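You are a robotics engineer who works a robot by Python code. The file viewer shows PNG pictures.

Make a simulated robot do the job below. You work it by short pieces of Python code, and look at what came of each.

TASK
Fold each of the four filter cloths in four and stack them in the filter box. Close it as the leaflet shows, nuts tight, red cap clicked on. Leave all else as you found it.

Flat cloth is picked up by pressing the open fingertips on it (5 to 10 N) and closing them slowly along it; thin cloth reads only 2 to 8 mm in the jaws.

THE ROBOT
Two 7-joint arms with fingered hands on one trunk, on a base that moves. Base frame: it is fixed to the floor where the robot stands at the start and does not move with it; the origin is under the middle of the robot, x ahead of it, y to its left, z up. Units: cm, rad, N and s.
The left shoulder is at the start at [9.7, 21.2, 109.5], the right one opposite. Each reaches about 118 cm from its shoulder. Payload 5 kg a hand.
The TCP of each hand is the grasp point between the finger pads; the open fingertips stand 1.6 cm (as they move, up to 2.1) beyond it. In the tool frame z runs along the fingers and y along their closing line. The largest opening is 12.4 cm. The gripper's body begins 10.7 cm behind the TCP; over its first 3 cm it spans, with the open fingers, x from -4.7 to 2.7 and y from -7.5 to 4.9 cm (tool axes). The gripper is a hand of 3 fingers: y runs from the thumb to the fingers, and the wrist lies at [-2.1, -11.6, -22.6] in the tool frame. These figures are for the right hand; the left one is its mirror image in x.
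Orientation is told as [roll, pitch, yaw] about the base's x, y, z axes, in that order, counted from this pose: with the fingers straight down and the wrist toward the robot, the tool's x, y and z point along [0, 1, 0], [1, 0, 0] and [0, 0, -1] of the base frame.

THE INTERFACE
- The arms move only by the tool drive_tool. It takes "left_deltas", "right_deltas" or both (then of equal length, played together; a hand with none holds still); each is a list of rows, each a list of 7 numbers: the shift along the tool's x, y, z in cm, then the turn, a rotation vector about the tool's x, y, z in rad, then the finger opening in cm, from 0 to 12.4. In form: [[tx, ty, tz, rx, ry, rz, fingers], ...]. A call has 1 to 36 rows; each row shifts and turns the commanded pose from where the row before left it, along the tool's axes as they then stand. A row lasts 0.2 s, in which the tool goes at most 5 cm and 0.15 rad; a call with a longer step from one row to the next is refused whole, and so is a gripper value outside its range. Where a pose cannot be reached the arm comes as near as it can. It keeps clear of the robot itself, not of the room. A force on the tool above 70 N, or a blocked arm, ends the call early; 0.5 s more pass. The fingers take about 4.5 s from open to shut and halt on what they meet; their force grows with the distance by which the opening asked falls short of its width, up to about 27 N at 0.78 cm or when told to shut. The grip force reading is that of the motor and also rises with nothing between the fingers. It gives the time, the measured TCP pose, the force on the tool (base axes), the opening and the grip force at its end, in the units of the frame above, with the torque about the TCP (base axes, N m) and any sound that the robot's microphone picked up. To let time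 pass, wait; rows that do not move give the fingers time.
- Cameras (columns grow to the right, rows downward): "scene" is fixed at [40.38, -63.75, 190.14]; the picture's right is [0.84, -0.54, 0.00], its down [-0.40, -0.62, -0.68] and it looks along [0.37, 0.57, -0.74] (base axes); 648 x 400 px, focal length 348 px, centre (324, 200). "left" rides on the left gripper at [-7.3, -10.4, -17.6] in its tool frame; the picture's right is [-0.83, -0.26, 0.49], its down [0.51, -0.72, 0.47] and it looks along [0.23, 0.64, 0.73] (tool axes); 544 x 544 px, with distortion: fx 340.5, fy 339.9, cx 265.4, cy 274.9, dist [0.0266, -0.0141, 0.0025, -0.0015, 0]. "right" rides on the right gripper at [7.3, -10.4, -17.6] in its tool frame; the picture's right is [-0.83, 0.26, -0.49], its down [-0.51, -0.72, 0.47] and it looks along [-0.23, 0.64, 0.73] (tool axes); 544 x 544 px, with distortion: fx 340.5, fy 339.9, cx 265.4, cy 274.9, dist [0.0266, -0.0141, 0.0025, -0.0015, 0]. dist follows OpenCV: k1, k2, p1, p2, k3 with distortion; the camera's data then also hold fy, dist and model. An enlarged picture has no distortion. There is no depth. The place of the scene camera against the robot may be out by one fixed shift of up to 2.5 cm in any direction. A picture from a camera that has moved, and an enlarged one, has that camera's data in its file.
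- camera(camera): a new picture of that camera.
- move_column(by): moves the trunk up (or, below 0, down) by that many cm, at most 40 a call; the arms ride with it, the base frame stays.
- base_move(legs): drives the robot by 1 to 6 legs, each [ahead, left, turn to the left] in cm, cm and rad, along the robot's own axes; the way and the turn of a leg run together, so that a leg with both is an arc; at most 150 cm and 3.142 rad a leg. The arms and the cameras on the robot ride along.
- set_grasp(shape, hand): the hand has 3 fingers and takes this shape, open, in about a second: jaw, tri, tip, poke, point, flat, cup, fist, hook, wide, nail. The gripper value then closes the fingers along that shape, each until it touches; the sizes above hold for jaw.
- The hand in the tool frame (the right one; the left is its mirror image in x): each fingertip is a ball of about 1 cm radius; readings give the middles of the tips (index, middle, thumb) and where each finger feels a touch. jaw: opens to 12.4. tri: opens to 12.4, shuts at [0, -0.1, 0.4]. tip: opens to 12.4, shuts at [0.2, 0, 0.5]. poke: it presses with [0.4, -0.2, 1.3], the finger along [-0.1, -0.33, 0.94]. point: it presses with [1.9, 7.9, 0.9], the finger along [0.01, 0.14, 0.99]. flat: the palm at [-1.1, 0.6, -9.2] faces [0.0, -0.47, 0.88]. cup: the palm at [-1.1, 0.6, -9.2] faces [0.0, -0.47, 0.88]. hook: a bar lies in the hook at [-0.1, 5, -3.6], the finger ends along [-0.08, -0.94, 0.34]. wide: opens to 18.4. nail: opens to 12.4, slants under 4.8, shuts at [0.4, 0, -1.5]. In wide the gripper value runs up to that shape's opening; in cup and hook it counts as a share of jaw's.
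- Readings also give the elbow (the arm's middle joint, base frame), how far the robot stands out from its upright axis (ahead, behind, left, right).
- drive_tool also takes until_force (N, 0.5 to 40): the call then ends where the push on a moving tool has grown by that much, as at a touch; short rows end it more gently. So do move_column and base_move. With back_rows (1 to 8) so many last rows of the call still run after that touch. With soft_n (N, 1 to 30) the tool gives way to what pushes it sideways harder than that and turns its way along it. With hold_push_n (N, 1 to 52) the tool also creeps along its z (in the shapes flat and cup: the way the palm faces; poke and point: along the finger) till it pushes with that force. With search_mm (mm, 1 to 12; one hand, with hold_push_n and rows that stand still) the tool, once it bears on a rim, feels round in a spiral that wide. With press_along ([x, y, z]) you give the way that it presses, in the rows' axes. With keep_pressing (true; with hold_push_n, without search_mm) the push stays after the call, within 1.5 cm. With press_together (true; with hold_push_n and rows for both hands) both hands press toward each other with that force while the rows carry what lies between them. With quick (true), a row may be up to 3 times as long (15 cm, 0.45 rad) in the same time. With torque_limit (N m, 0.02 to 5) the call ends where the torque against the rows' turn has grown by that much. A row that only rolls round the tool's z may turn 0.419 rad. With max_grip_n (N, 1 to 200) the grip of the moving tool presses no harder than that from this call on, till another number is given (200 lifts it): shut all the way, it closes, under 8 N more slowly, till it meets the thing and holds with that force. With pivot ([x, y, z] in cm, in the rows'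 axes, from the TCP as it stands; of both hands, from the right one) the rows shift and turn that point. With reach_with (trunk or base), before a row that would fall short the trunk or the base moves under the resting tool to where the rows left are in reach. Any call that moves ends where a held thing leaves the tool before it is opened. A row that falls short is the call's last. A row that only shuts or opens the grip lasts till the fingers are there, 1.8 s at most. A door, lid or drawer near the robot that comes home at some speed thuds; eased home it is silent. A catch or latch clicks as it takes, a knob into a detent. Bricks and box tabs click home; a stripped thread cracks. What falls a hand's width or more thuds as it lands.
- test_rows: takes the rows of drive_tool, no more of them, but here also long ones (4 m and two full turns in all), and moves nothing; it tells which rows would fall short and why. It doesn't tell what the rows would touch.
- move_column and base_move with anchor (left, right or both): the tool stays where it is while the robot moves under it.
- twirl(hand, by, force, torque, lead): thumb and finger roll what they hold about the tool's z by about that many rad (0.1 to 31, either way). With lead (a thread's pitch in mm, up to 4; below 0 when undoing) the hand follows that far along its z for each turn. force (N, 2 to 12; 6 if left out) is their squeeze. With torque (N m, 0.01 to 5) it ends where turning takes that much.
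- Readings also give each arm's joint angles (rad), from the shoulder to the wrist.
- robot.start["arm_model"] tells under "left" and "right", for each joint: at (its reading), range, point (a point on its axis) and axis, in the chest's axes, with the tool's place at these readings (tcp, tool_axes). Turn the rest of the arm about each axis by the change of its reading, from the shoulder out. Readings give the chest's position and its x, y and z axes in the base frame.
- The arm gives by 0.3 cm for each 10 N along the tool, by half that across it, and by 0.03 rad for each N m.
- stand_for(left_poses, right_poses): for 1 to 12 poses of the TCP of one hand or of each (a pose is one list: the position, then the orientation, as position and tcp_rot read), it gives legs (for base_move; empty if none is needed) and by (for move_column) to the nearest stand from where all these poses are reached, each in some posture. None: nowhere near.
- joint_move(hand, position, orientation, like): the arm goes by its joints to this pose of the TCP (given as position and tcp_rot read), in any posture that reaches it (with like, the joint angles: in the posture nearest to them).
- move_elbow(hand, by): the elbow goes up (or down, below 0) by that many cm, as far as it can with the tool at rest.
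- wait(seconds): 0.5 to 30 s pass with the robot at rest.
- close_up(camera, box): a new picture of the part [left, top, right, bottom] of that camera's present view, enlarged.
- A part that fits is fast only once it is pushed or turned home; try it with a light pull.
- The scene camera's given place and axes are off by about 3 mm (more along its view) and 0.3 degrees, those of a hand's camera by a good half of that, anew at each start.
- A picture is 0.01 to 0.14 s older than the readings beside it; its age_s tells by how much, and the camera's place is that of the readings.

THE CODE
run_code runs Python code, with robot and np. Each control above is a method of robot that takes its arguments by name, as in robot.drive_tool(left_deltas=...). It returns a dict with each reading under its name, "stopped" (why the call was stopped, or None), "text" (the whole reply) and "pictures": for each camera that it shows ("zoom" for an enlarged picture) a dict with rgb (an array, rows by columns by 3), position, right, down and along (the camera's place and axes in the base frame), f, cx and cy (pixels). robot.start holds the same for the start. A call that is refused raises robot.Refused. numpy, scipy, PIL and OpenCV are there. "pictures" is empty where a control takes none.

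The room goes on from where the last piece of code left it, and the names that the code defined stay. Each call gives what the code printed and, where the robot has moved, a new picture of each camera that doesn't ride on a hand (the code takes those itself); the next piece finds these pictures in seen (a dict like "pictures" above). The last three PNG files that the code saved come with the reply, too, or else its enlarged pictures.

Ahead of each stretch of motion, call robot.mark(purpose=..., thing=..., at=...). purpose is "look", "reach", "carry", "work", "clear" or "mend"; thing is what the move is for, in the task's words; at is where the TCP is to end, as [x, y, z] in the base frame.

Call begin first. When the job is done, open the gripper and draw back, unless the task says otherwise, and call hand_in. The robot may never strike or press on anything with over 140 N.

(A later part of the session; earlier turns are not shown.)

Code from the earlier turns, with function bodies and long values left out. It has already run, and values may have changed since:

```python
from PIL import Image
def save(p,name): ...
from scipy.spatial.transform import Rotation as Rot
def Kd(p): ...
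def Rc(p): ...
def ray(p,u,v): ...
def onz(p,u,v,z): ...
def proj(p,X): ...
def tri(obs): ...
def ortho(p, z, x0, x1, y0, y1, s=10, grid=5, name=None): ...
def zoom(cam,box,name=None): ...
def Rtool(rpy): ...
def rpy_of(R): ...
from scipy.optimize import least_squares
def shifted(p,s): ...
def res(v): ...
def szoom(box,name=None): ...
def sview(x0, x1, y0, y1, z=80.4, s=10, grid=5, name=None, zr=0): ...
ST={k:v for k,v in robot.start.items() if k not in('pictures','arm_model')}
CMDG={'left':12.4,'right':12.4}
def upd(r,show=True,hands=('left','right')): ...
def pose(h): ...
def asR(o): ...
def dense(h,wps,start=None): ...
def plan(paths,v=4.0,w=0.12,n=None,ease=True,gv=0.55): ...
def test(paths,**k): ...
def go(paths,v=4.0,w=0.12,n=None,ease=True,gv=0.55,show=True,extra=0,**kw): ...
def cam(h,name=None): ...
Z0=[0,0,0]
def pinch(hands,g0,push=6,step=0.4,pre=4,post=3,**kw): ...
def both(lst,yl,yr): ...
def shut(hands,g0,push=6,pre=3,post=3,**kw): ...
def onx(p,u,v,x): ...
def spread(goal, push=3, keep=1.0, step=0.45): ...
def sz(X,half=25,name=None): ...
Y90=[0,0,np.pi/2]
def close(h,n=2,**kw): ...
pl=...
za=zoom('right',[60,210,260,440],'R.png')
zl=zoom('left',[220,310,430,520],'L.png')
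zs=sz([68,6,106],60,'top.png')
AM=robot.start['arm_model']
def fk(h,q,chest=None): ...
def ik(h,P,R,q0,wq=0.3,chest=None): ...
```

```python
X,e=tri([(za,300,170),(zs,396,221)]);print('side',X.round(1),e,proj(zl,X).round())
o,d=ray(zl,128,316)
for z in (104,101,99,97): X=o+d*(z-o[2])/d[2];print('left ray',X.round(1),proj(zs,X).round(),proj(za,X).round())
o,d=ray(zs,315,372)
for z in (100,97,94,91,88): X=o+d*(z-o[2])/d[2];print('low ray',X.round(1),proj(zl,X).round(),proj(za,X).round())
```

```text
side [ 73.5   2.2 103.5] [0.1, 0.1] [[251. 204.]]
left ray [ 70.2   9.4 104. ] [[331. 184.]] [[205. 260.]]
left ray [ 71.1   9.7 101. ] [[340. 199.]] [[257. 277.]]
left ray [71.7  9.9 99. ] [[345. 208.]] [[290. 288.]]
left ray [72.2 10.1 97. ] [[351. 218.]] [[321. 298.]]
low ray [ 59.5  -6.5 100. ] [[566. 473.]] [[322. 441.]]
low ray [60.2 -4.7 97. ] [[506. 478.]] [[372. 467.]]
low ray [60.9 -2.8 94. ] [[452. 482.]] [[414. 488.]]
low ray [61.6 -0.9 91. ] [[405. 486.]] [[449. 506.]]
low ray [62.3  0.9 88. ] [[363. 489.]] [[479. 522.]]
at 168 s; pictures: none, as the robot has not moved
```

```python
Pg=np.array([66,-11,105.]);Og=[1.45,0,0]
q,e=ik('right',Pg,Rtool(Og),np.array([1.6,1.3,-1.16,2.25,1.0,-0.3,1.7]));print(q.round(2),e)
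q0=np.array(ST['right_joint angles'])
for s in np.linspace(0,1,9):
    P,R,pp=fk('right',q0+(q-q0)*s);print(P.round(1),rpy_of(R).round(2),pp[3].round(0),pp[5].round(0))
t=test({'left':[([68,6,128],[-0.35,0,-0.8],0)]})
```

```text
[ 1.68  1.29 -1.09  2.24  1.5  -0.17  1.45] 0.022728970903075272
[ 61.  -16.9 100.1] [ 1.39  0.   -0.  ] [ 17. -69. 108.] [ 49. -39. 102.]
[ 61.6 -19.6 100.5] [ 1.37  0.   -0.05] [ 15. -69. 109.] [ 49. -42. 103.]
[ 62.1 -22.1 101. ] [ 1.37  0.01 -0.1 ] [ 13. -69. 109.] [ 48. -43. 104.]
[ 62.6 -23.6 101.4] [ 1.39  0.01 -0.14] [ 11. -69. 107.] [ 48. -44. 103.]
[ 63.3 -23.6 101.7] [ 1.43  0.02 -0.16] [ 12. -69. 104.] [ 48. -44. 103.]
[ 64.1 -22.  102.2] [ 1.47  0.02 -0.14] [ 13. -68. 102.] [ 49. -43. 103.]
[ 64.9 -19.  103. ] [ 1.5   0.02 -0.11] [ 16. -68. 101.] [ 51. -40. 103.]
[ 65.6 -15.  104. ] [ 1.49  0.02 -0.05] [ 20. -67. 101.] [ 53. -37. 104.]
[ 66. -11. 105.] [ 1.45  0.   -0.  ] [ 25. -66. 103.] [ 54. -34. 106.]
9 rows: every row is in reach
left fingertips at the last pose, as now bent (base frame): [[67.8, 4.9, 127.7], [69.2, 6.7, 127.0], [67.1, 6.8, 127.5]]
at 168 s; pictures: scene
```

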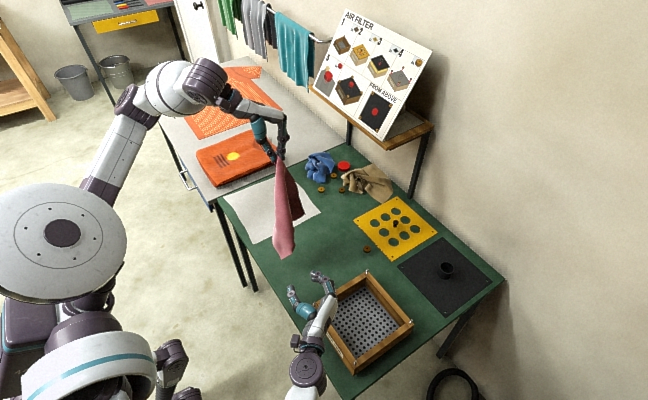

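```python
robot.mark(purpose='reach',thing='pink filter cloth corner',at=[69,0,105])
r=go({'left':[([68,6,128],[-0.35,0,-0.8],0)]},w=0.1)
r=upd(robot.joint_move(hand='right',position=list(Pg),orientation=Og,like=[float(x) for x in q]))
print(ST['right_joint angles'])
Ra=cam('right','R.png');za=zoom('right',[60,230,290,460],'L.png');zs=sz([68,3,106],50,'top.png')
```

```text
t 170.1 stopped: None
  left [68.0, 6.03, 128.08] [-0.347, 0.0, -0.799] F [-0.1, -0.1, 0.0] T [0.06, 0.01, 0.0] w 0.0 gf 7.0
t 181.7 stopped: None
  left [68.06, 6.02, 128.01] [-0.347, 0.0, -0.798] F [-0.2, 0.2, -0.1] T [-0.02, -0.01, 0.02] w 0.0 gf 6.8
  right [65.96, -11.02, 104.97] [1.45, 0.002, -0.009] F [1.2, -1.2, -1.1] T [0.18, -0.07, 0.27] w 5.32 gf 0.0
[-1.182, 1.82, 1.735, 2.25, 1.354, -0.086, 1.634]
at 182 s; pictures: scene, R.png, L.png, top.png
```

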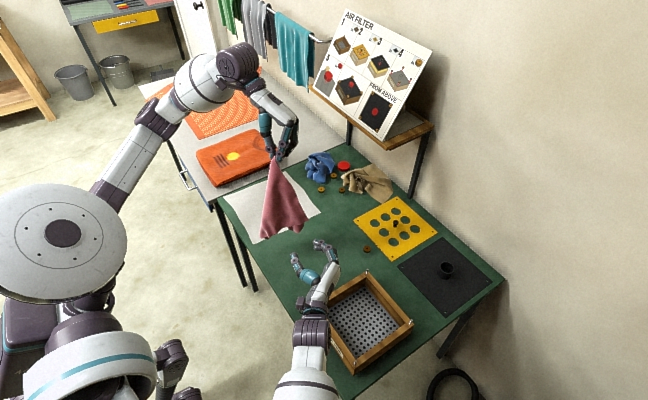

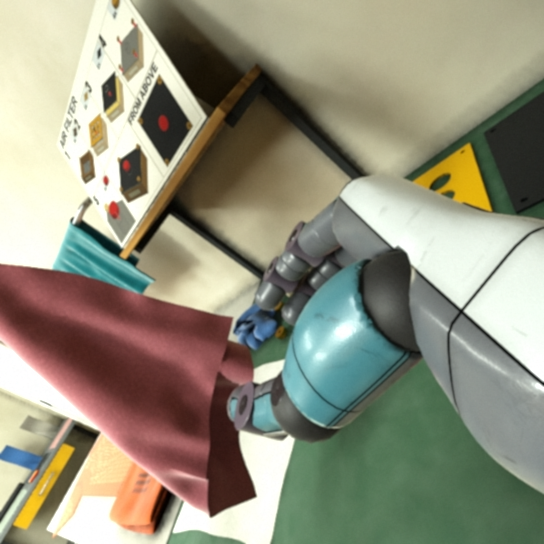

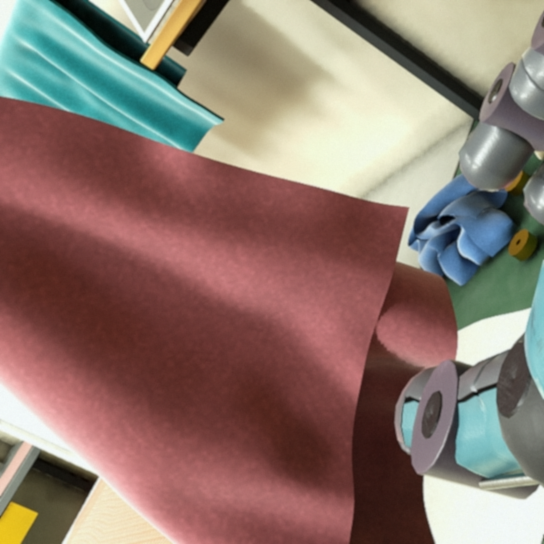

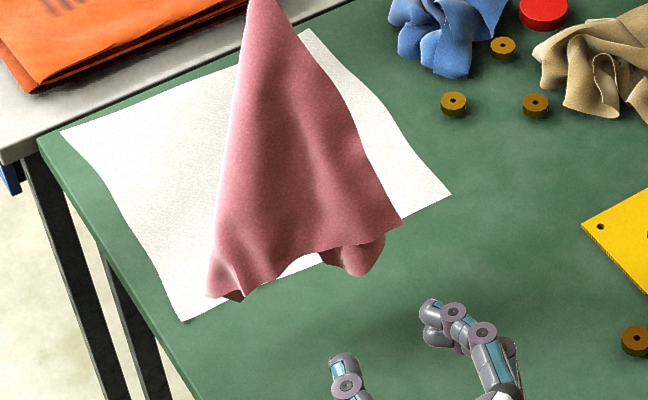

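```python
X,e=tri([(za,407,208),(zs,403,222)]);print('corner',X.round(1),e)
def curve_tri(p1,uv1,p2,poly2):
    # for a point in p1, find the best matching point on a polyline in p2
    poly2=np.array(poly2,float);best=None
    for a,b in zip(poly2[:-1],poly2[1:]):
        for s in np.linspace(0,1,25):
            u=a+(b-a)*s;X,e=tri([(p1,*uv1),(p2,*u)])
            if best is None or e[0]<best[1]:best=(X.round(1),e[0],u.round())
    return best
low=[(403,222),(385,232),(370,243),(345,245),(320,252),(295,260),(275,280),(243,297)]
for uv in [(390,280),(375,330),(357,400)]:print(curve_tri(za,uv,zs,low))
up=[(403,222),(385,190),(365,160),(350,110),(320,60)]
for uv in [(330,193),(200,155)]:print(curve_tri(za,uv,zs,up))
```

```text
corner [ 73.1  -0.6 104. ] [0.17, 0.17]
(array([ 70.1,  -0.5, 103.4]), 0.0, array([372., 241.]))
(array([ 68.6,   0.7, 102.8]), 0.02, array([348., 245.]))
(array([ 66.3,   2. , 101.9]), 0.01, array([317., 253.]))
(array([ 72. ,  -0.4, 107.1]), 0.01, array([391., 201.]))
(array([ 70.3,  -0.7, 112.1]), 0.0, array([371., 169.]))
at 182 s; pictures: none, as the robot has not moved
```

```python
Og=[1.45,0,0.95];Rg=Rtool(Og)
Pg=np.array([70.8,-0.5,105.6])-Rg@[-0.3,-0.4,0.45];print(Pg)
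pl={'right':[(Pg-Rg@[0,0,6.5],[1.45,0,0.8],5.5),(Pg,Og,5.0)]}
t=test(pl,v=2.5)
if 'every row' in t['text']:
    r=go(pl,v=2.5)
    Ra=cam('right','R.png');zs=sz([70,0,106],30,'top.png');print(ST['right_joint angles'])
```

```text
[ 71.36663725  -0.41345543 105.95204014]
11 rows: every row is in reach
right fingertips at the last pose, as now bent (base frame): [[73.0, 2.6, 106.8], [73.3, 2.5, 104.4], [68.9, -3.6, 105.9]]
t 185.4 stopped: None
  right [71.39, -0.68, 105.96] [1.45, 0.001, 0.954] F [1.2, -0.2, -1.4] T [0.19, 0.13, 0.13] w 5.02 gf 0.0
[-1.136, 2.433, 1.805, 1.454, 2.84, -1.169, 0.072]
at 185 s; pictures: scene, R.png, top.png
```

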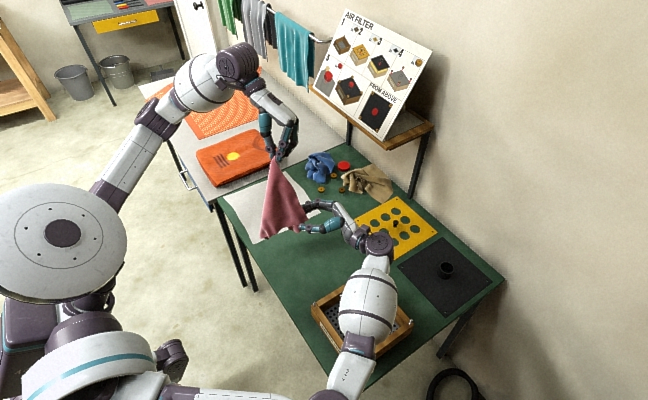

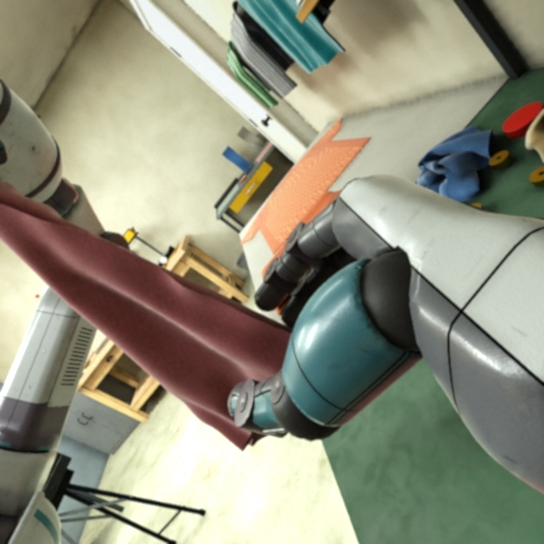

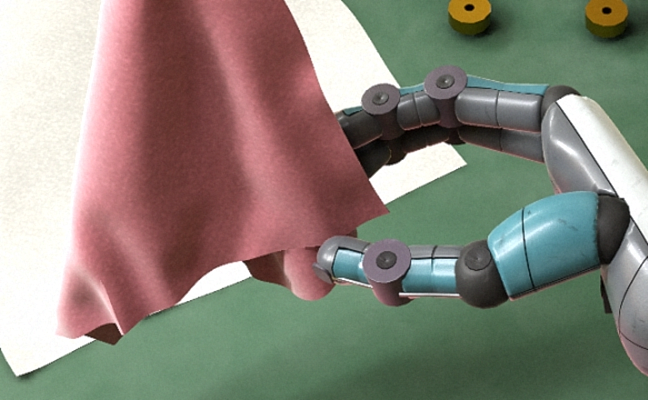

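```python
r=close('right')
Ra=cam('right','R.png');zs=sz([70,0,106],30,'top.png')
P,R=pose('right');CAM={'right':(R.T@(Ra['position']-P),Rc(Ra)@R,Ra)}
La=cam('left');P,R=pose('left');CAM['left']=(R.T@(La['position']-P),Rc(La)@R,La)
def vcam(h,P,R):
    c,M,p=CAM[h];q=dict(p);q['position']=np.array(P)+R@c;A=M@R.T;q['right'],q['down'],q['along']=A;return q
p=vcam('right',[68.97,0.29,81.6],Rtool([-0.002,-0.018,1.569]))
for k,uv in {'topL':(245,187),'botL':(285,204),'topR':(-2,437),'botR':(28,488)}.items():print(k,onz(p,*uv,80.4).round(1))
```

```text
t 188.2 stopped: None
  right [71.38, -0.63, 105.98] [1.45, 0.001, 0.954] F [1.0, -0.1, -0.6] T [0.17, 0.12, 0.14] w 0.0 gf 7.4
   | left_mean force: [-0.07, 0.08, -0.03]
   | right_mean force: [1.1, -0.22, -1.19]
   tips [[0.9, 0.62, 0.54], [-1.59, 0.29, 0.52], [-0.1, -1.08, 0.55]]
topL [63.1 14.2 80.4]
botL [67.1 15.5 80.4]
topR [59.1 -8.6 80.4]
botR [61.2 -9.7 80.4]
at 189 s; pictures: scene, R.png, top.png
```

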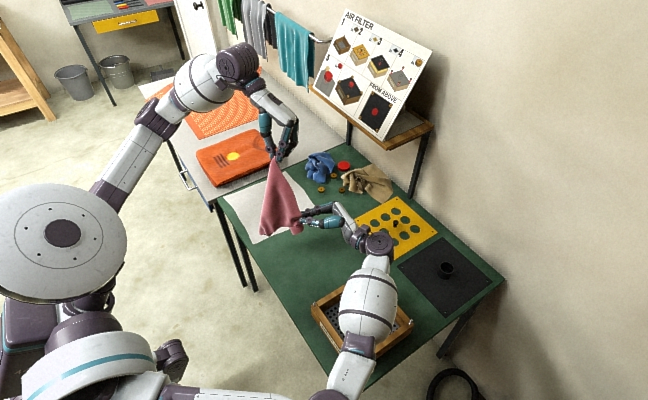

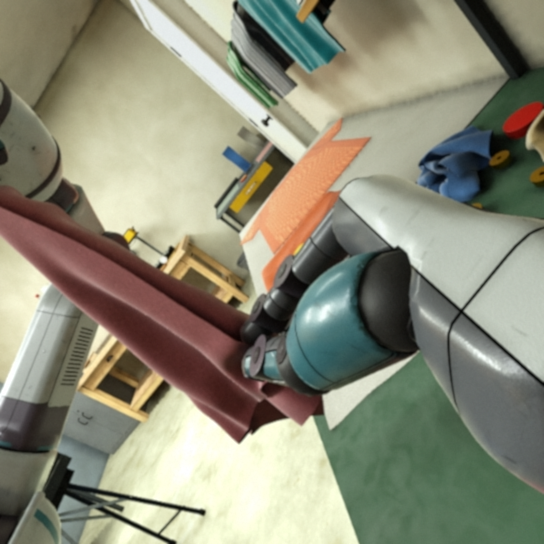

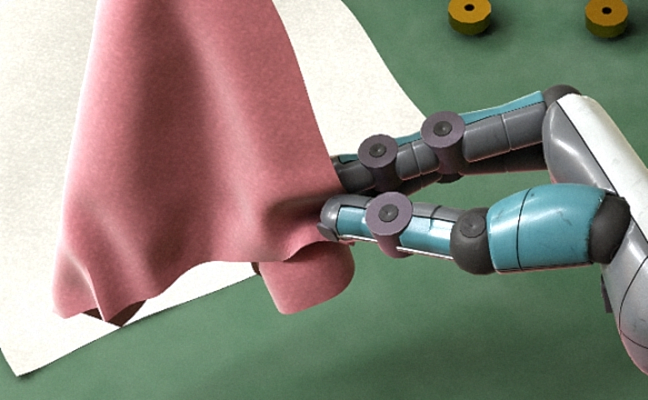

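```python
pl={'left':[([64,10,121],[-0.2,0,0.3],0),([55,10,113],Y90,0)],'right':[([77,-2,110],[0.7,0,1.2],0),([81,10,113],Y90,0)]}
t=test(pl,v=3)
a,b=plan.trace['left'][0],plan.trace['right'][0];print(np.linalg.norm(a-b,axis=1).round(1))
def TY(tilt): return Rtool([0,tilt,np.pi/2])   # tilt>0: fingers point to -y
print(TY(0.5)[:,2])
W=[(10,110.5,0),(7.5,106,0),(0,99,0),(-6.5,93,0),(-1,91.5,0.2),(4,87,0.4),(6.3,82.9,0.55)]
pl2={'left':pl['left']+[([55,y,z],TY(p),0) for y,z,p in W],'right':pl['right']+[([81.3,y,z],TY(p),0) for y,z,p in W]}
t=test(pl2,v=3)
```

```text
22 rows: left hand would fall short: row 19, 20, 21 (row 19: joint 1, 6 at its end (1 is at the shoulder); short by 1.0 cm and 0.105 rad; the last pose is in reach with the trunk moved by 5.0 cm; with reach_with the robot looks for a place from which the rows are in reach)
right hand would fall short: row 9, 10, 11, 12, 13, 14, 15, 16, 17, 18, 19, 20, 21, 22 (row 9: joint 2 at its end (1 is at the shoulder); short by 0.5 cm and 0.07 rad; another posture of the arm reaches the last pose; with reach_with the robot looks for a place from which the rows are in reach)
left fingertips at the last pose, as now bent (base frame): [[55.8, 10.6, 112.4], [53.5, 10.2, 112.6], [55.0, 8.9, 112.5]]
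right fingertips at the last pose, as now bent (base frame): [[80.1, 10.4, 112.4], [82.6, 10.2, 112.5], [81.1, 8.8, 112.5]]
[22.9 22.4 21.9 21.5 21.2 21.  20.8 20.8 20.8 20.8 20.9 20.9 21.  21.1
 21.3 21.7 22.1 22.8 23.6 24.6 25.5 26. ]
[-8.32667268e-17 -4.79425539e-01 -8.77582562e-01]
37 rows: left hand would fall short: row 18, 19, 20, 21, 27, 28, 29, 30, 31 (row 18: joint 1, 6 at its end (1 is at the shoulder); short by 0.9 cm and 0.105 rad; another posture of the arm reaches the last pose; with reach_with the robot looks for a place from which the rows are in reach)
right hand would fall short: row 9, 10, 11, 12, 13, 14, 15, 16, 17, 18, 19, 20, 21, 22, 23, 24, 25, 26, 27, 28, 31, 32, 33, 34, 35, 36 (row 9: joint 2 at its end (1 is at the shoulder); short by 0.6 cm and 0.07 rad; another posture of the arm reaches the last pose; with reach_with the robot looks for a place from which the rows are in reach)
left fingertips at the last pose, as now bent (base frame): [[55.7, 6.4, 82.1], [53.4, 6.1, 82.4], [54.9, 5.0, 83.1]]
right fingertips at the last pose, as now bent (base frame): [[80.6, 6.3, 82.1], [83.1, 6.2, 82.3], [81.6, 5.0, 83.0]]
at 191 s; pictures: scene
```

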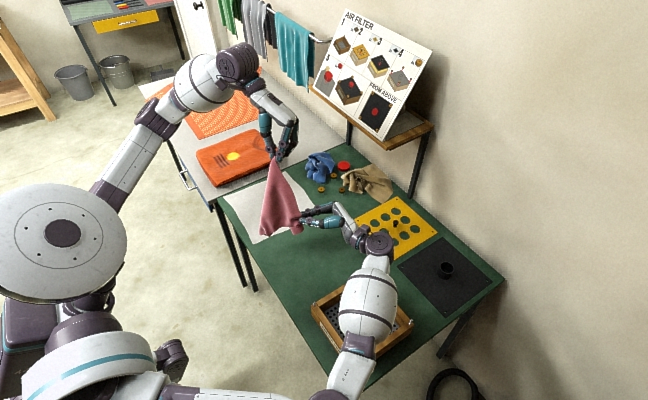

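```python
def RX(a): return Rot.from_rotvec([a,0,0]).as_matrix()
def tt(paths,**k):
    import io,contextlib
    with contextlib.redirect_stdout(io.StringIO()): r=test(paths,**k)
    s=[l for l in r['text'].split('\n') if 'fingertips' not in l]
    print(len(plan.trace[next(iter(paths))][0]),' || '.join(x[:260] for x in s)); return 'every row' in r['text']
for yl,yr in [(-1.57,-1.57),(-1.57,-1.1),(-1.3,-0.8)]:
    RL=Rtool([0,0,yl]);RR=Rtool([0,0,yr])
    W=[(-9,113,0),(-9,110.5,0),(-6.5,106,0),(1,99,0),(7.5,93,0),(2,91.5,0.2),(-3,87,0.4),(-5.3,82.9,0.5)]
    pl={'left':[([74,5,121],[-0.2,0,-1.0],0)]+[([81.3,y,z],RX(p)@RL,0) for y,z,p in W],'right':[([65,-9,110],[0.7,0,0.1],0)]+[([55,y,z],RX(p)@RR,0) for y,z,p in W]}
    print(yl,yr);tt(pl,v=3)
```

```text
-1.57 -1.57
41 right hand would fall short: row 21, 22, 23, 24, 25, 26, 27, 28, 29, 30, 31, 32, 33, 34, 35, 36 (row 21: joint 2, 6 at its end (1 is at the shoulder); short by 0.3 cm and 0.122 rad; another posture of the arm reaches the last pose; with reach_with the robot lo
-1.57 -1.1
37 right hand would fall short: row 21, 22, 23, 24, 25, 26, 27, 28, 29, 30, 31, 32 (row 21: joint 2, 6 at its end (1 is at the shoulder); short by 0.7 cm and 0.052 rad; another posture of the arm reaches the last pose; with reach_with the robot looks for a place 
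-1.3 -0.8
35 right hand would fall short: row 23, 24, 25, 26, 27, 28 (row 23: joint 2, 6 at its end (1 is at the shoulder); short by 3.1 cm and 0.0 rad; another posture of the arm reaches the last pose; with reach_with the robot looks for a place from which the rows are in
at 194 s; pictures: scene
```

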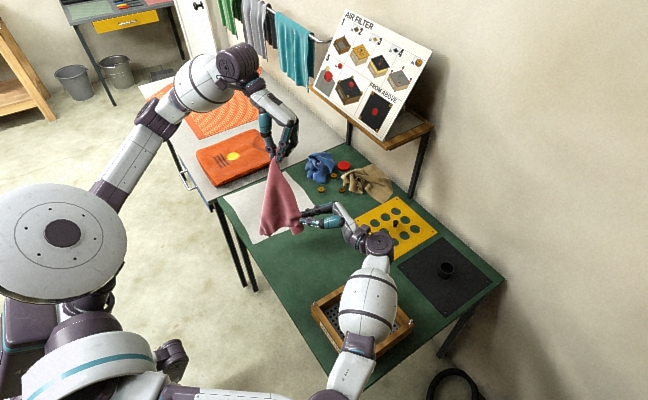

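```python
for dy,dx,yl,yr in [(-4,0,-1.4,-0.8),(-10,0,-1.57,-1.0),(-14,0,-1.57,-1.2),(-14,5,-1.57,-1.2),(-18,0,-1.57,-1.57)]:
    RL=Rtool([0,0,yl]);RR=Rtool([0,0,yr])
    W=[(-9,113,0),(-9,110.5,0),(-6.5,106,0),(1,99,0),(7.5,93,0),(2,91.5,0.2),(-3,87,0.4),(-5.3,82.9,0.5)]
    pl={'left':[([74+dx,5+dy/2,121],[-0.2,0,-1.0],0)]+[([81.3+dx,y+dy,z],RX(p)@RL,0) for y,z,p in W],'right':[([65+dx,-9+dy/2,110],[0.7,0,0.1],0)]+[([55+dx,y+dy,z],RX(p)@RR,0) for y,z,p in W]}
    print(dy,dx,yl,yr);tt(pl,v=3)
```

```text
-4 0 -1.4 -0.8
35 right hand would fall short: row 24, 25, 26, 27, 28 (row 24: joint 2, 6 at its end (1 is at the shoulder); short by 0.6 cm and 0.0 rad; another posture of the arm reaches the last pose; with reach_with the robot looks for a place from which the rows are in rea
-10 0 -1.57 -1.0
37 right hand would fall short: row 27, 28, 29, 30 (row 27: joint 2, 6 at its end (1 is at the shoulder); short by 2.0 cm and 0.0 rad; another posture of the arm reaches the last pose; with reach_with the robot looks for a place from which the rows are in reach)
-14 0 -1.57 -1.2
38 right hand would fall short: row 28, 29, 30 (row 28: joint 2, 6 at its end (1 is at the shoulder); short by 2.3 cm and 0.0 rad; another posture of the arm reaches the last pose; with reach_with the robot looks for a place from which the rows are in reach)
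-14 5 -1.57 -1.2
38 right hand would fall short: row 28, 29, 30 (row 28: joint 2, 6 at its end (1 is at the shoulder); short by 2.4 cm and 0.0 rad; another posture of the arm reaches the last pose; with reach_with the robot looks for a place from which the rows are in reach)
-18 0 -1.57 -1.57
41 right hand would fall short: row 29, 30, 31 (row 29: joint 2, 7 at its end (1 is at the shoulder); short by 2.6 cm and 0.017 rad; another posture of the arm reaches the last pose; with reach_with the robot looks for a place from which the rows are in reach)
at 194 s; pictures: scene
```

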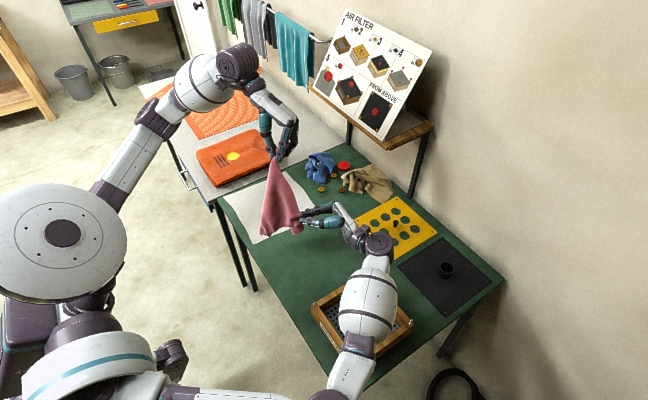

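```python
for dy,yl,yr,tl in [(0,-1.57,-1.57,0.55),(0,-1.57,-1.2,0.55),(-2,-1.57,-1.0,0.6),(-2,-1.57,-1.3,0.7)]:
    RL=Rtool([0,0,yl]);RR=Rtool([0,0,yr])
    W=[(-9,113),(-9,110.5),(-6.5,106),(1,99),(7.5,93),(2,91.5),(-3,87),(-5.3,82.9)]
    pl={'left':[([74,5+dy/2,121],[-0.2,0,-1.0],0)]+[([81.3,y+dy,z],RX(0.3 if i<6 else 0.5)@RL,0) for i,(y,z) in enumerate(W)],'right':[([65,-9+dy/2,110],[0.9,0,0.1],0)]+[([55,y+dy,z],RX(tl)@RR,0) for y,z in W]}
    print(dy,yl,yr);tt(pl,v=3)
```

```text
0 -1.57 -1.57
39 right hand would fall short: row 28, 29, 30, 31, 32, 33, 34, 35, 36 (row 28: joint 2, 7 at its end (1 is at the shoulder); short by 3.2 cm and 0.0 rad; another posture of the arm reaches the last pose; with reach_with the robot looks for a place from which the
0 -1.57 -1.2
36 right hand would fall short: row 28, 29 (row 28: joint 2 at its end (1 is at the shoulder); short by 2.6 cm and 0.0 rad; another posture of the arm reaches the last pose; with reach_with the robot looks for a place from which the rows are in reach)
-2 -1.57 -1.0
34 every row is in reach
-2 -1.57 -1.3
37 every row is in reach
at 194 s; pictures: scene
```

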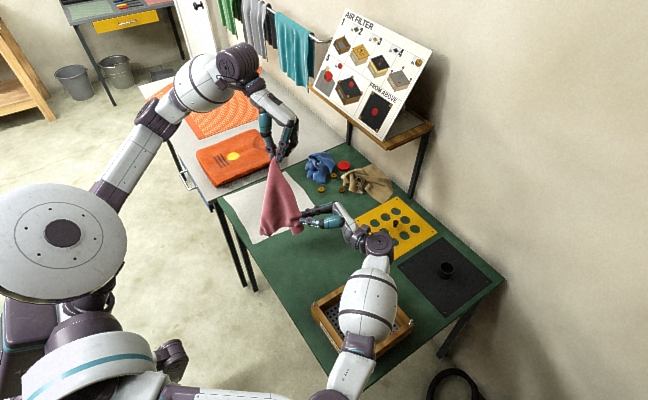

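```python
RL=Rtool([0,0,-1.57]);RR=Rtool([0,0,-1.3])
robot.mark(purpose='work',thing='pink filter cloth',at=[55,-10,113])
pl={'left':[([74,4,121],[-0.2,0,-1.0],0),([81,-10,113],RX(0.3)@RL,0)],'right':[([65,-9,110],[0.9,0,0.1],0),([55,-10,113],RX(0.6)@RR,0)]}
if tt(pl,v=3):
    print(np.linalg.norm(plan.trace['left'][0]-plan.trace['right'][0],axis=1).round(1))
    r=go(pl,v=3)
    r=upd(robot.wait(seconds=0.6))
    La=cam('left','L.png');Ra=cam('right','R.png');zs=sz([68,-10,100],60,'top.png')
```

```text
22 every row is in reach
[22.8 22.  21.1 20.5 20.  19.7 19.5 19.4 19.3 19.2 19.2 19.2 19.4 19.7
 20.1 20.6 21.3 22.2 23.2 24.4 25.4 26. ]
t 198.8 stopped: None
  left [80.83, -10.04, 112.98] [0.002, 0.3, -1.573] F [-5.7, 0.2, -0.3] T [-0.01, -0.01, 0.0] w 0.0 gf 7.4
  right [55.09, -9.98, 112.97] [0.178, 0.571, -1.253] F [6.3, -0.4, -0.5] T [0.08, 0.09, -0.03] w 0.0 gf 6.9
t 199.5 stopped: None
  left [80.85, -10.12, 112.98] [0.002, 0.3, -1.573] F [-5.8, 0.2, -0.2] T [-0.02, -0.04, 0.0] w 0.0 gf 7.3
  right [55.1, -10.05, 112.94] [0.178, 0.571, -1.253] F [6.2, -0.5, -0.7] T [0.09, 0.09, -0.04] w 0.0 gf 6.8
   | left_mean force: [-5.65, 0.31, -0.24]
   | right_mean force: [6.29, -0.58, -0.77]
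at 200 s; pictures: scene, L.png, R.png, top.png
```

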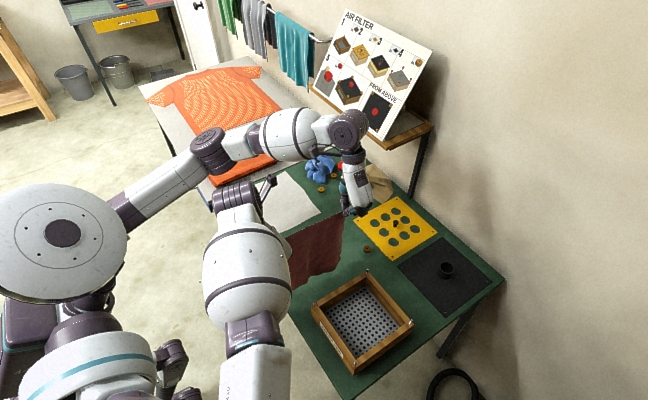

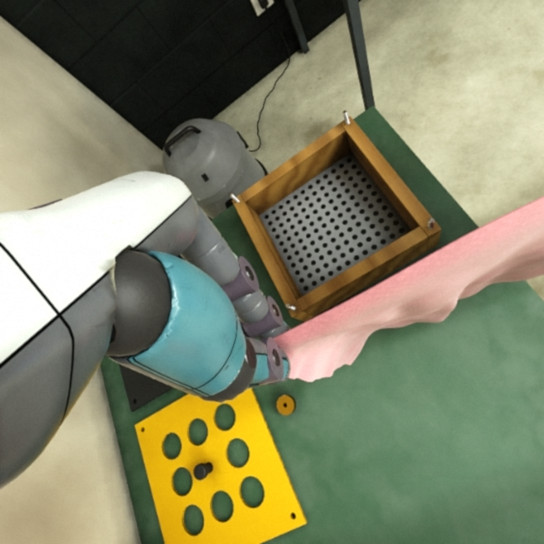

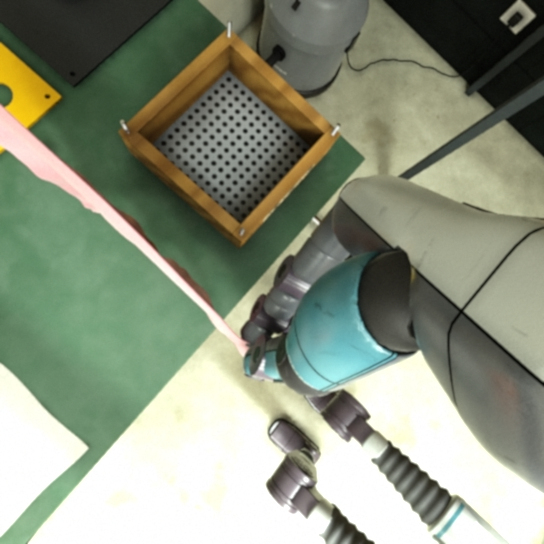

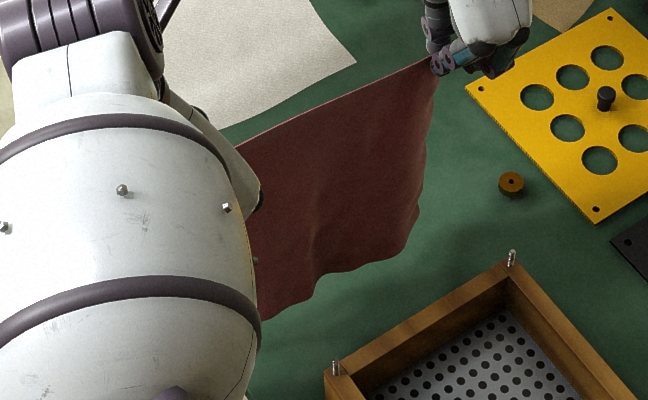

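```python
r=go({'left':[([79.8,-10,112.5],RX(0.3)@RL,0)],'right':[([56,-10,112.5],RX(0.6)@RR,0)]},v=0.6,ease=False,extra=2)
La=cam('left');Ra=cam('right');zl=zoom('left',[220,270,420,470],'L.png');zr=zoom('right',[150,250,350,450],'R.png');zs=sz([72,-10,98],45,'top.png')
```

```text
t 201.9 stopped: None
  left [79.85, -9.92, 112.54] [0.004, 0.299, -1.571] F [0.3, 0.2, -0.2] T [-0.04, 0.07, -0.03] w 0.0 gf 7.0
  right [55.85, -9.98, 112.46] [0.185, 0.576, -1.241] F [0.5, -0.6, -0.6] T [0.11, 0.08, 0.02] w 0.0 gf 7.2
   | left_mean force: [-0.1, 0.26, -0.18]
   | right_mean force: [0.73, -0.75, -0.54]
at 203 s; pictures: scene, L.png, R.png, top.png
```

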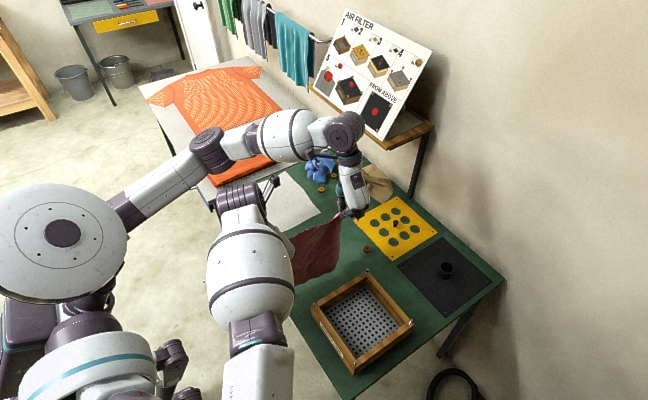

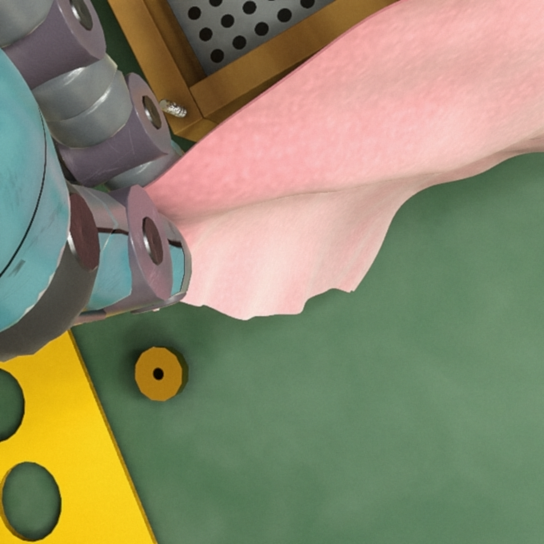

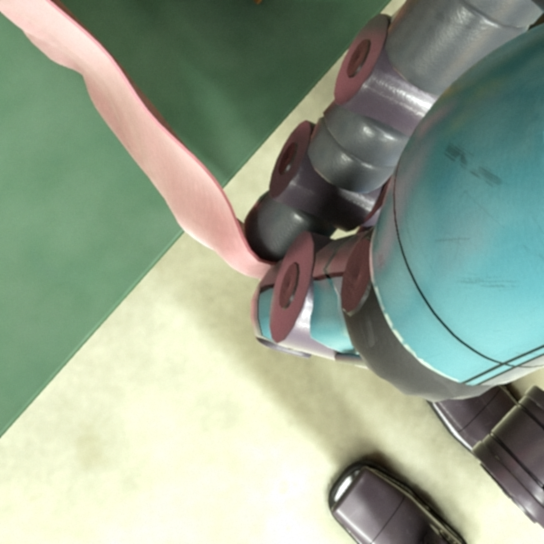

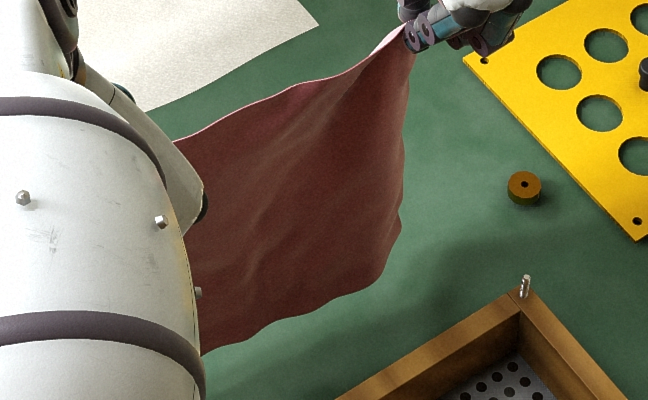

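```python
print(tri([(zl,354,291),(zs,401,230)]))
def ony(p,u,v,y):
    o,r=ray(p,u,v); return o+r*(y-o[1])/r[1]
for uv in [(378,280),(320,305),(260,335),(205,353)]: print([ony(zs,*uv,y).round(1) for y in (-11,-10,-9)])
```

```text
(array([80.7347502 , -7.43278036, 83.99218983]), [0.04, 0.04])
[array([ 76. , -11. ,  85.5]), array([ 76.8, -10. ,  83.5]), array([77.5, -9. , 81.5])]
[array([ 70.7, -11. ,  86.7]), array([ 71.4, -10. ,  84.7]), array([72. , -9. , 82.7])]
[array([ 65.5, -11. ,  87.3]), array([ 66. , -10. ,  85.3]), array([66.6, -9. , 83.3])]
[array([ 61. , -11. ,  89.1]), array([ 61.4, -10. ,  87.1]), array([61.9, -9. , 85.1])]
at 203 s; pictures: none, as the robot has not moved
```

```python
W=[(-12,110,0.6),(-7,108,0.62),(-2.5,105,0.68),(2.5,99.5,0.75),(7,94,0.8)]
pl={'left':[([80.7,y,z],RX(0.3)@RL,0) for y,z,p in W],'right':[([55.8,y,z],RX(p)@RR,0) for y,z,p in W]}
if tt(pl,v=1.8):
    robot.mark(purpose='work',thing='pink filter cloth',at=[55.8,7,94])
    r=go(pl,v=1.8)
    La=cam('left','L.png');Ra=cam('right','R.png')
    a=np.array(ortho(La,80.4,48,90,-20,20,s=12));b=np.array(ortho(Ra,80.4,48,90,-20,20,s=12));c=np.array(sview(48,90,-20,20,s=12));Image.fromarray(np.hstack([a,b,c])).save('top.png')
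```

```text
18 every row is in reach
t 207.8 stopped: None
  left [80.51, 7.0, 93.96] [-0.004, 0.302, -1.57] F [-0.1, -0.2, -0.1] T [0.03, -0.01, -0.01] w 0.0 gf 7.2
  right [55.91, 7.02, 94.03] [0.272, 0.757, -1.185] F [0.7, -0.9, -0.7] T [0.19, 0.08, 0.05] w 0.0 gf 7.0
at 209 s; pictures: scene, L.png, R.png, top.png
```

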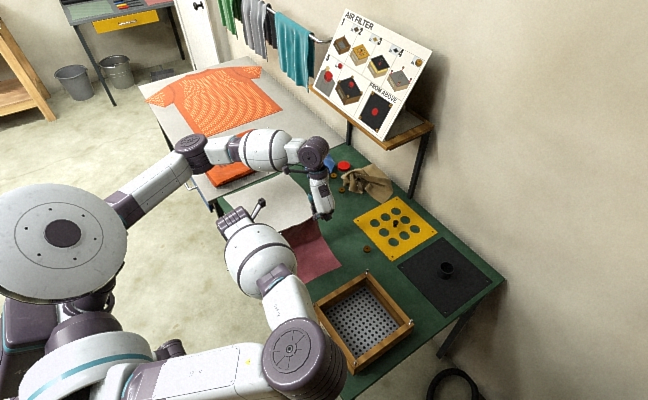

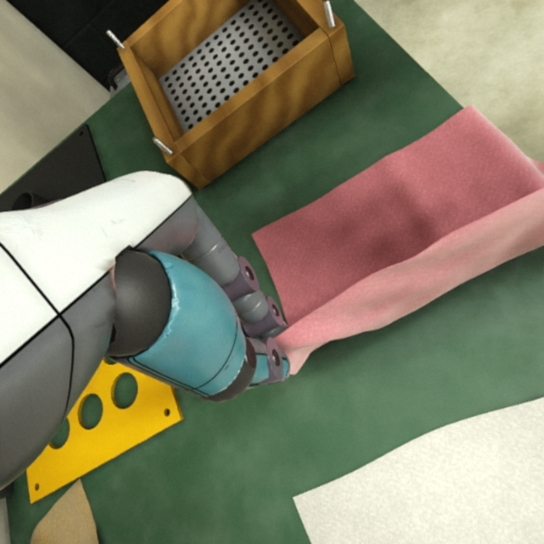

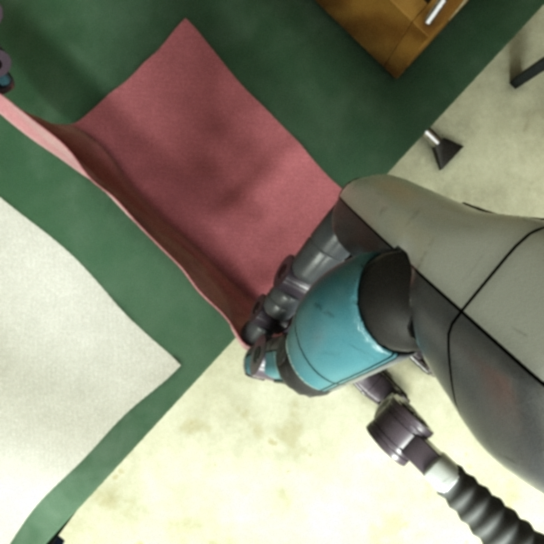

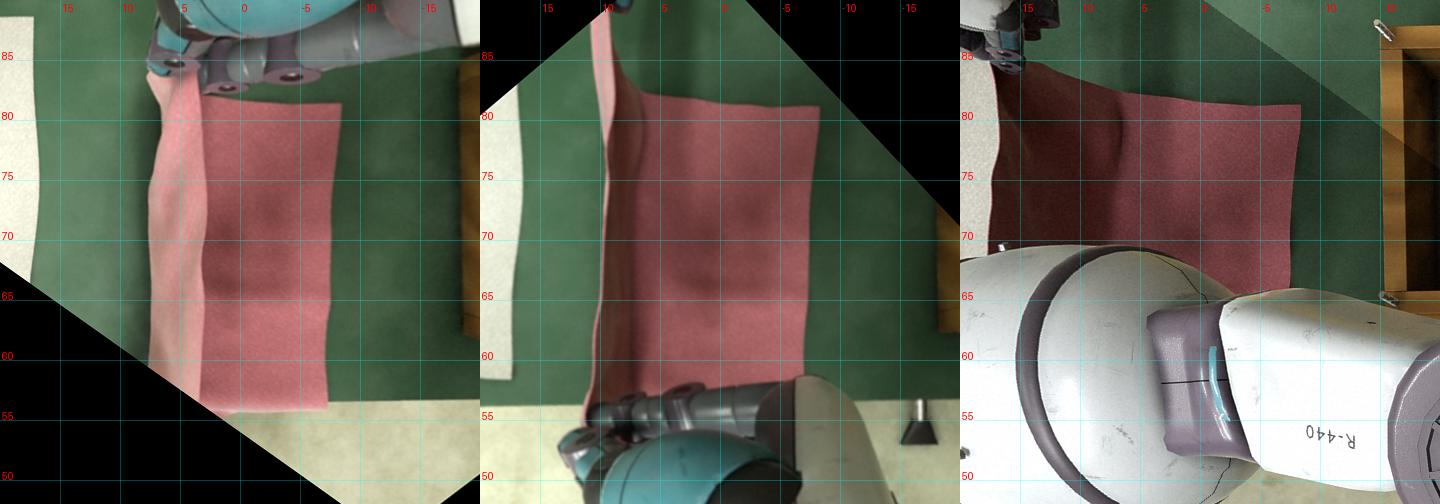

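```python
robot.mark(purpose='clear',thing='pink filter cloth',at=[58,7,86])
pl={'left':[([81.5,10,86],RX(0.2)@RL,0)],'right':[([58.5,8,86],RX(0.7)@Rtool([0,0,-0.9]),0)]}
if tt(pl,v=1.8):
    r=go(pl,v=1.8)
    rows=[[0,0,0,0,0,0,3]]
    r=upd(robot.drive_tool(left_deltas=rows,right_deltas=rows),show=False);CMDG.update(left=3,right=3)
    pl={'left':[([81.5,9,91],[0,0.15,-1.4],4),([76,3,93],[0,0,-0.7],5.5),([66.6,-5.4,89],Z0,5.5)],
        'right':[([58,5,91],RX(0.7)@Rtool([0,0,-0.8]),4),([58,-12,98],[0.9,0,-0.3],6),([62,-28,102],[1.2,0,0],8)]}
    tt(pl,v=3.5)
```

```text
7 every row is in reach
t 210.4 stopped: None
  left [81.45, 10.03, 86.04] [-0.005, 0.199, -1.567] F [0.1, 0.3, 0.0] T [-0.06, 0.04, -0.02] w 0.0 gf 7.0
  right [58.44, 8.03, 86.09] [0.482, 0.538, -0.77] F [0.4, -0.9, -0.5] T [0.18, 0.04, 0.08] w 0.0 gf 7.6
16 right hand would fall short: row 6, 7, 8, 9 (row 6: joint 4 at its end (1 is at the shoulder); short by 1.1 cm and 0.035 rad; another posture of the arm reaches the last pose; with reach_with the robot looks for a place from which the rows are in reach)
at 212 s; pictures: scene
```

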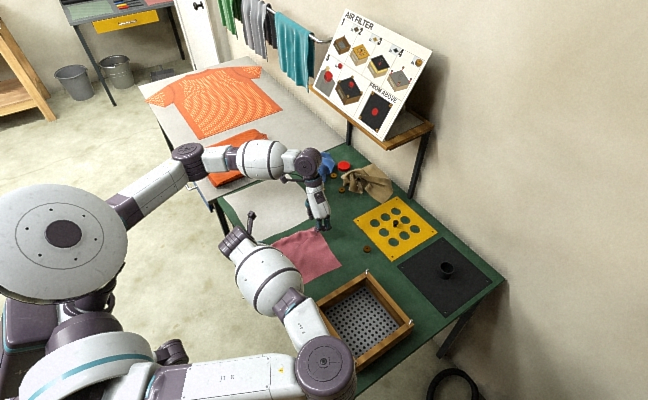

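```python
robot.mark(purpose='reach',thing='pink filter cloth',at=[66.6,-5.4,81.7])
pl={'left':[([81.5,9.5,91],[0,0.15,-1.4],4),([79,6,93],[0,0,-0.8],5.5),([66.6,-5.4,89],Z0,5.5)],
    'right':[([60,5,91],RX(0.6)@Rtool([0,0,-0.6]),4),([64,-14,98],[0.8,0,0],6),([65,-28,102],[1.2,0,0.1],8)]}
if tt(pl,v=3.5):
    r=go(pl,v=3.5)
    La=cam('left','L.png');Ra=cam('right','R.png')
    a=np.array(ortho(La,80.4,48,90,-20,22,s=12));b=np.array(ortho(Ra,80.4,48,90,-20,22,s=12));c=np.array(sview(48,90,-20,22,s=12));Image.fromarray(np.hstack([a,b,c])).save('top.png')
    print(ST['right_joint angles'])
```

```text
17 every row is in reach
t 215.8 stopped: None
  left [66.65, -5.4, 88.99] [-0.005, -0.007, 0.004] F [0.1, 0.3, 0.1] T [-0.04, 0.05, -0.03] w 5.51 gf 0.1
  right [65.07, -27.99, 101.93] [1.195, -0.003, 0.099] F [0.7, -0.9, -1.1] T [0.22, -0.02, 0.15] w 7.87 gf 0.1
[-0.794, 1.611, 1.382, 2.03, 2.606, -0.546, 0.208]
at 216 s; pictures: scene, L.png, R.png, top.png
```

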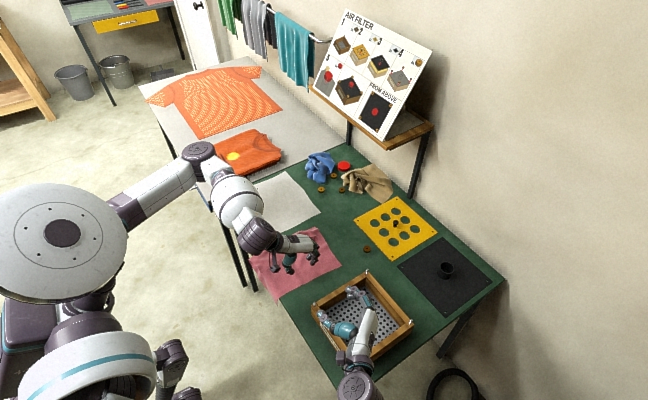

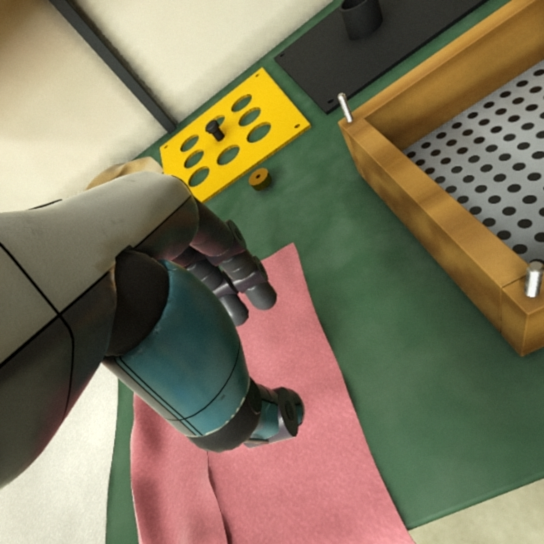

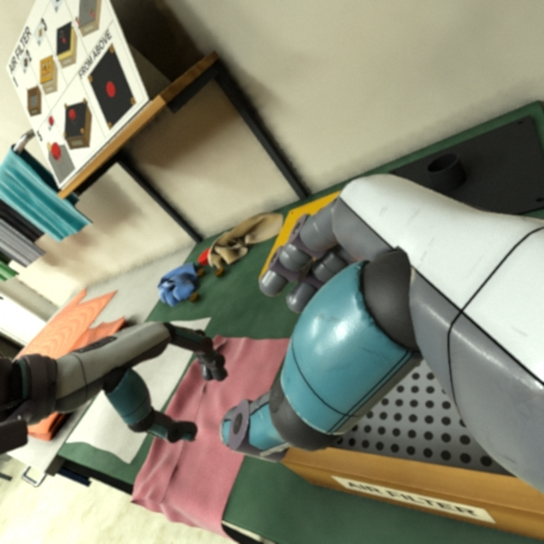

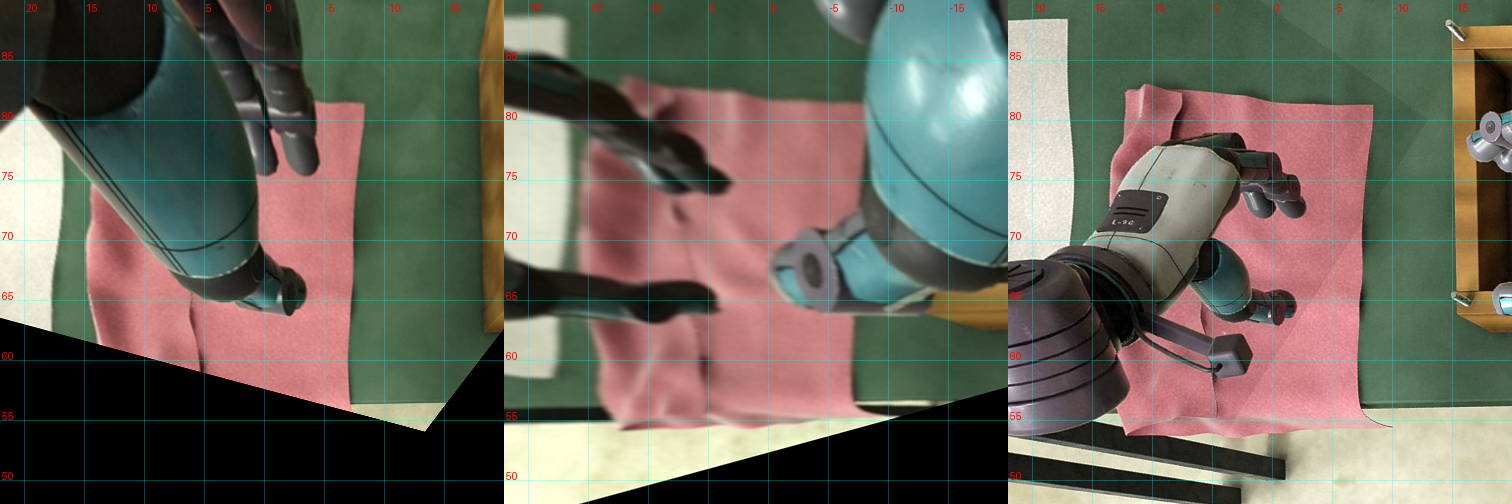

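```python
RP=[0,-0.02,0]
r=go({'left':[([66.5,-5.2,84.5],RP,5.5),([66.5,-5.2,81.8],RP,5.5)]},v=1.6)
r=shut(('left',),5.5,push=7,max_grip_n=7)
La=cam('left','L.png');zs=sz([66,-4,82],28,'top.png')
```

```text
t 217.3 stopped: None
  left [66.45, -5.22, 81.74] [0.002, -0.016, -0.007] F [0.2, 0.4, 1.1] T [-0.06, 0.07, -0.04] w 5.51 gf 0.1
t 221.4 stopped: None
  left [66.37, -5.23, 81.83] [-0.002, -0.014, -0.007] F [-1.2, -1.1, 6.8] T [-0.08, 0.24, -0.02] w 0.0 gf 6.9
   | left_mean force: [-1.79, 0.03, 6.84]
   | left_touch: [-, -, [-0.42, -2.05, 1.74]]
   | right_mean force: [0.98, -1.17, -1.21]
   tips [[-0.8, 0.45, 0.53], [1.67, 0.34, 0.5], [0.08, -1.36, 0.53]]
at 222 s; pictures: scene, L.png, top.png
```

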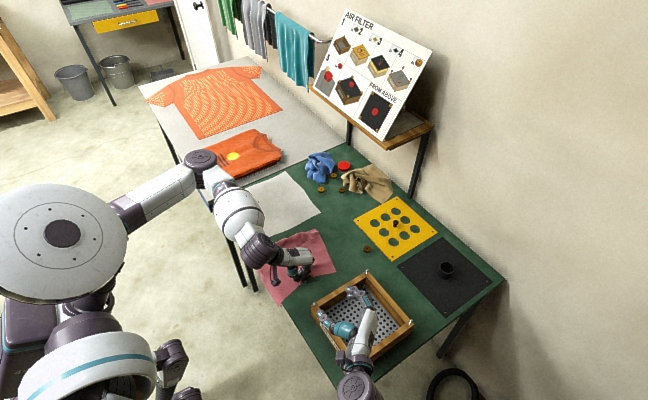

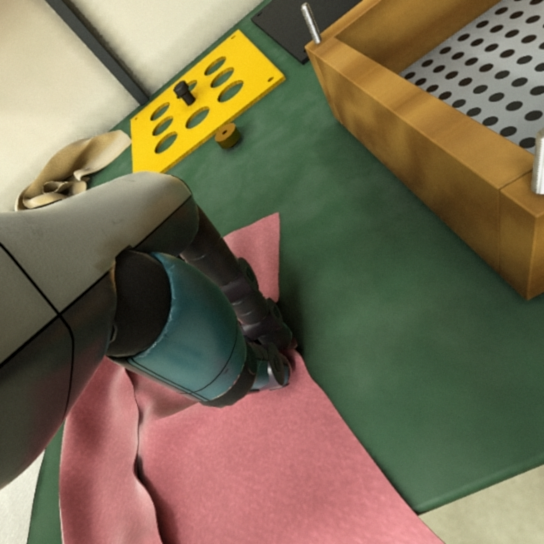

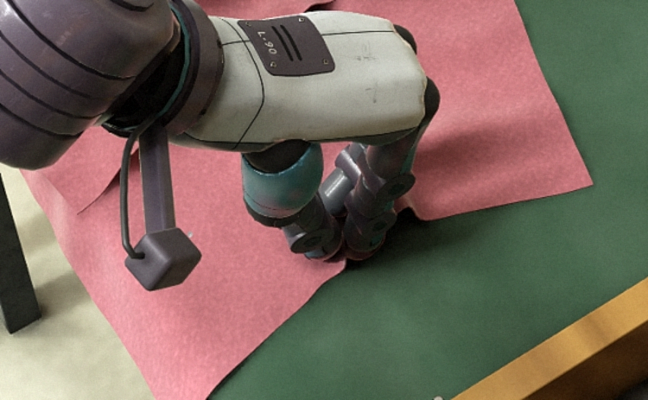

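```python
robot.mark(purpose='work',thing='pink filter cloth',at=[68,-2,120])
pl={'left':[([66.5,-5,88],Z0,0),([67,-2,104],[-0.3,0,0],0),([68,-2,120],[-0.7,0,0],0)],
    'right':[([65,-27,102],None,8),([64,-24,103],[1.3,0,0],8),([63,-20,106],[1.45,0,0],8)]}
if tt(pl,v=2.6):
    r=go(pl,v=2.6)
    r=upd(robot.wait(seconds=0.6),show=False)
    La=cam('left','L.png');Ra=cam('right','R.png');zs=sz([68,-2,105],50,'top.png')
```

```text
17 every row is in reach
t 225.6 stopped: None
  left [68.0, -2.17, 119.71] [-0.693, -0.002, 0.002] F [0.1, 0.1, 0.0] T [0.04, 0.07, -0.03] w 0.0 gf 7.1
  right [62.98, -20.02, 106.03] [1.454, 0.002, 0.001] F [1.3, -1.6, -0.9] T [0.15, -0.05, 0.3] w 7.87 gf 0.0
at 227 s; pictures: scene, L.png, R.png, top.png
```

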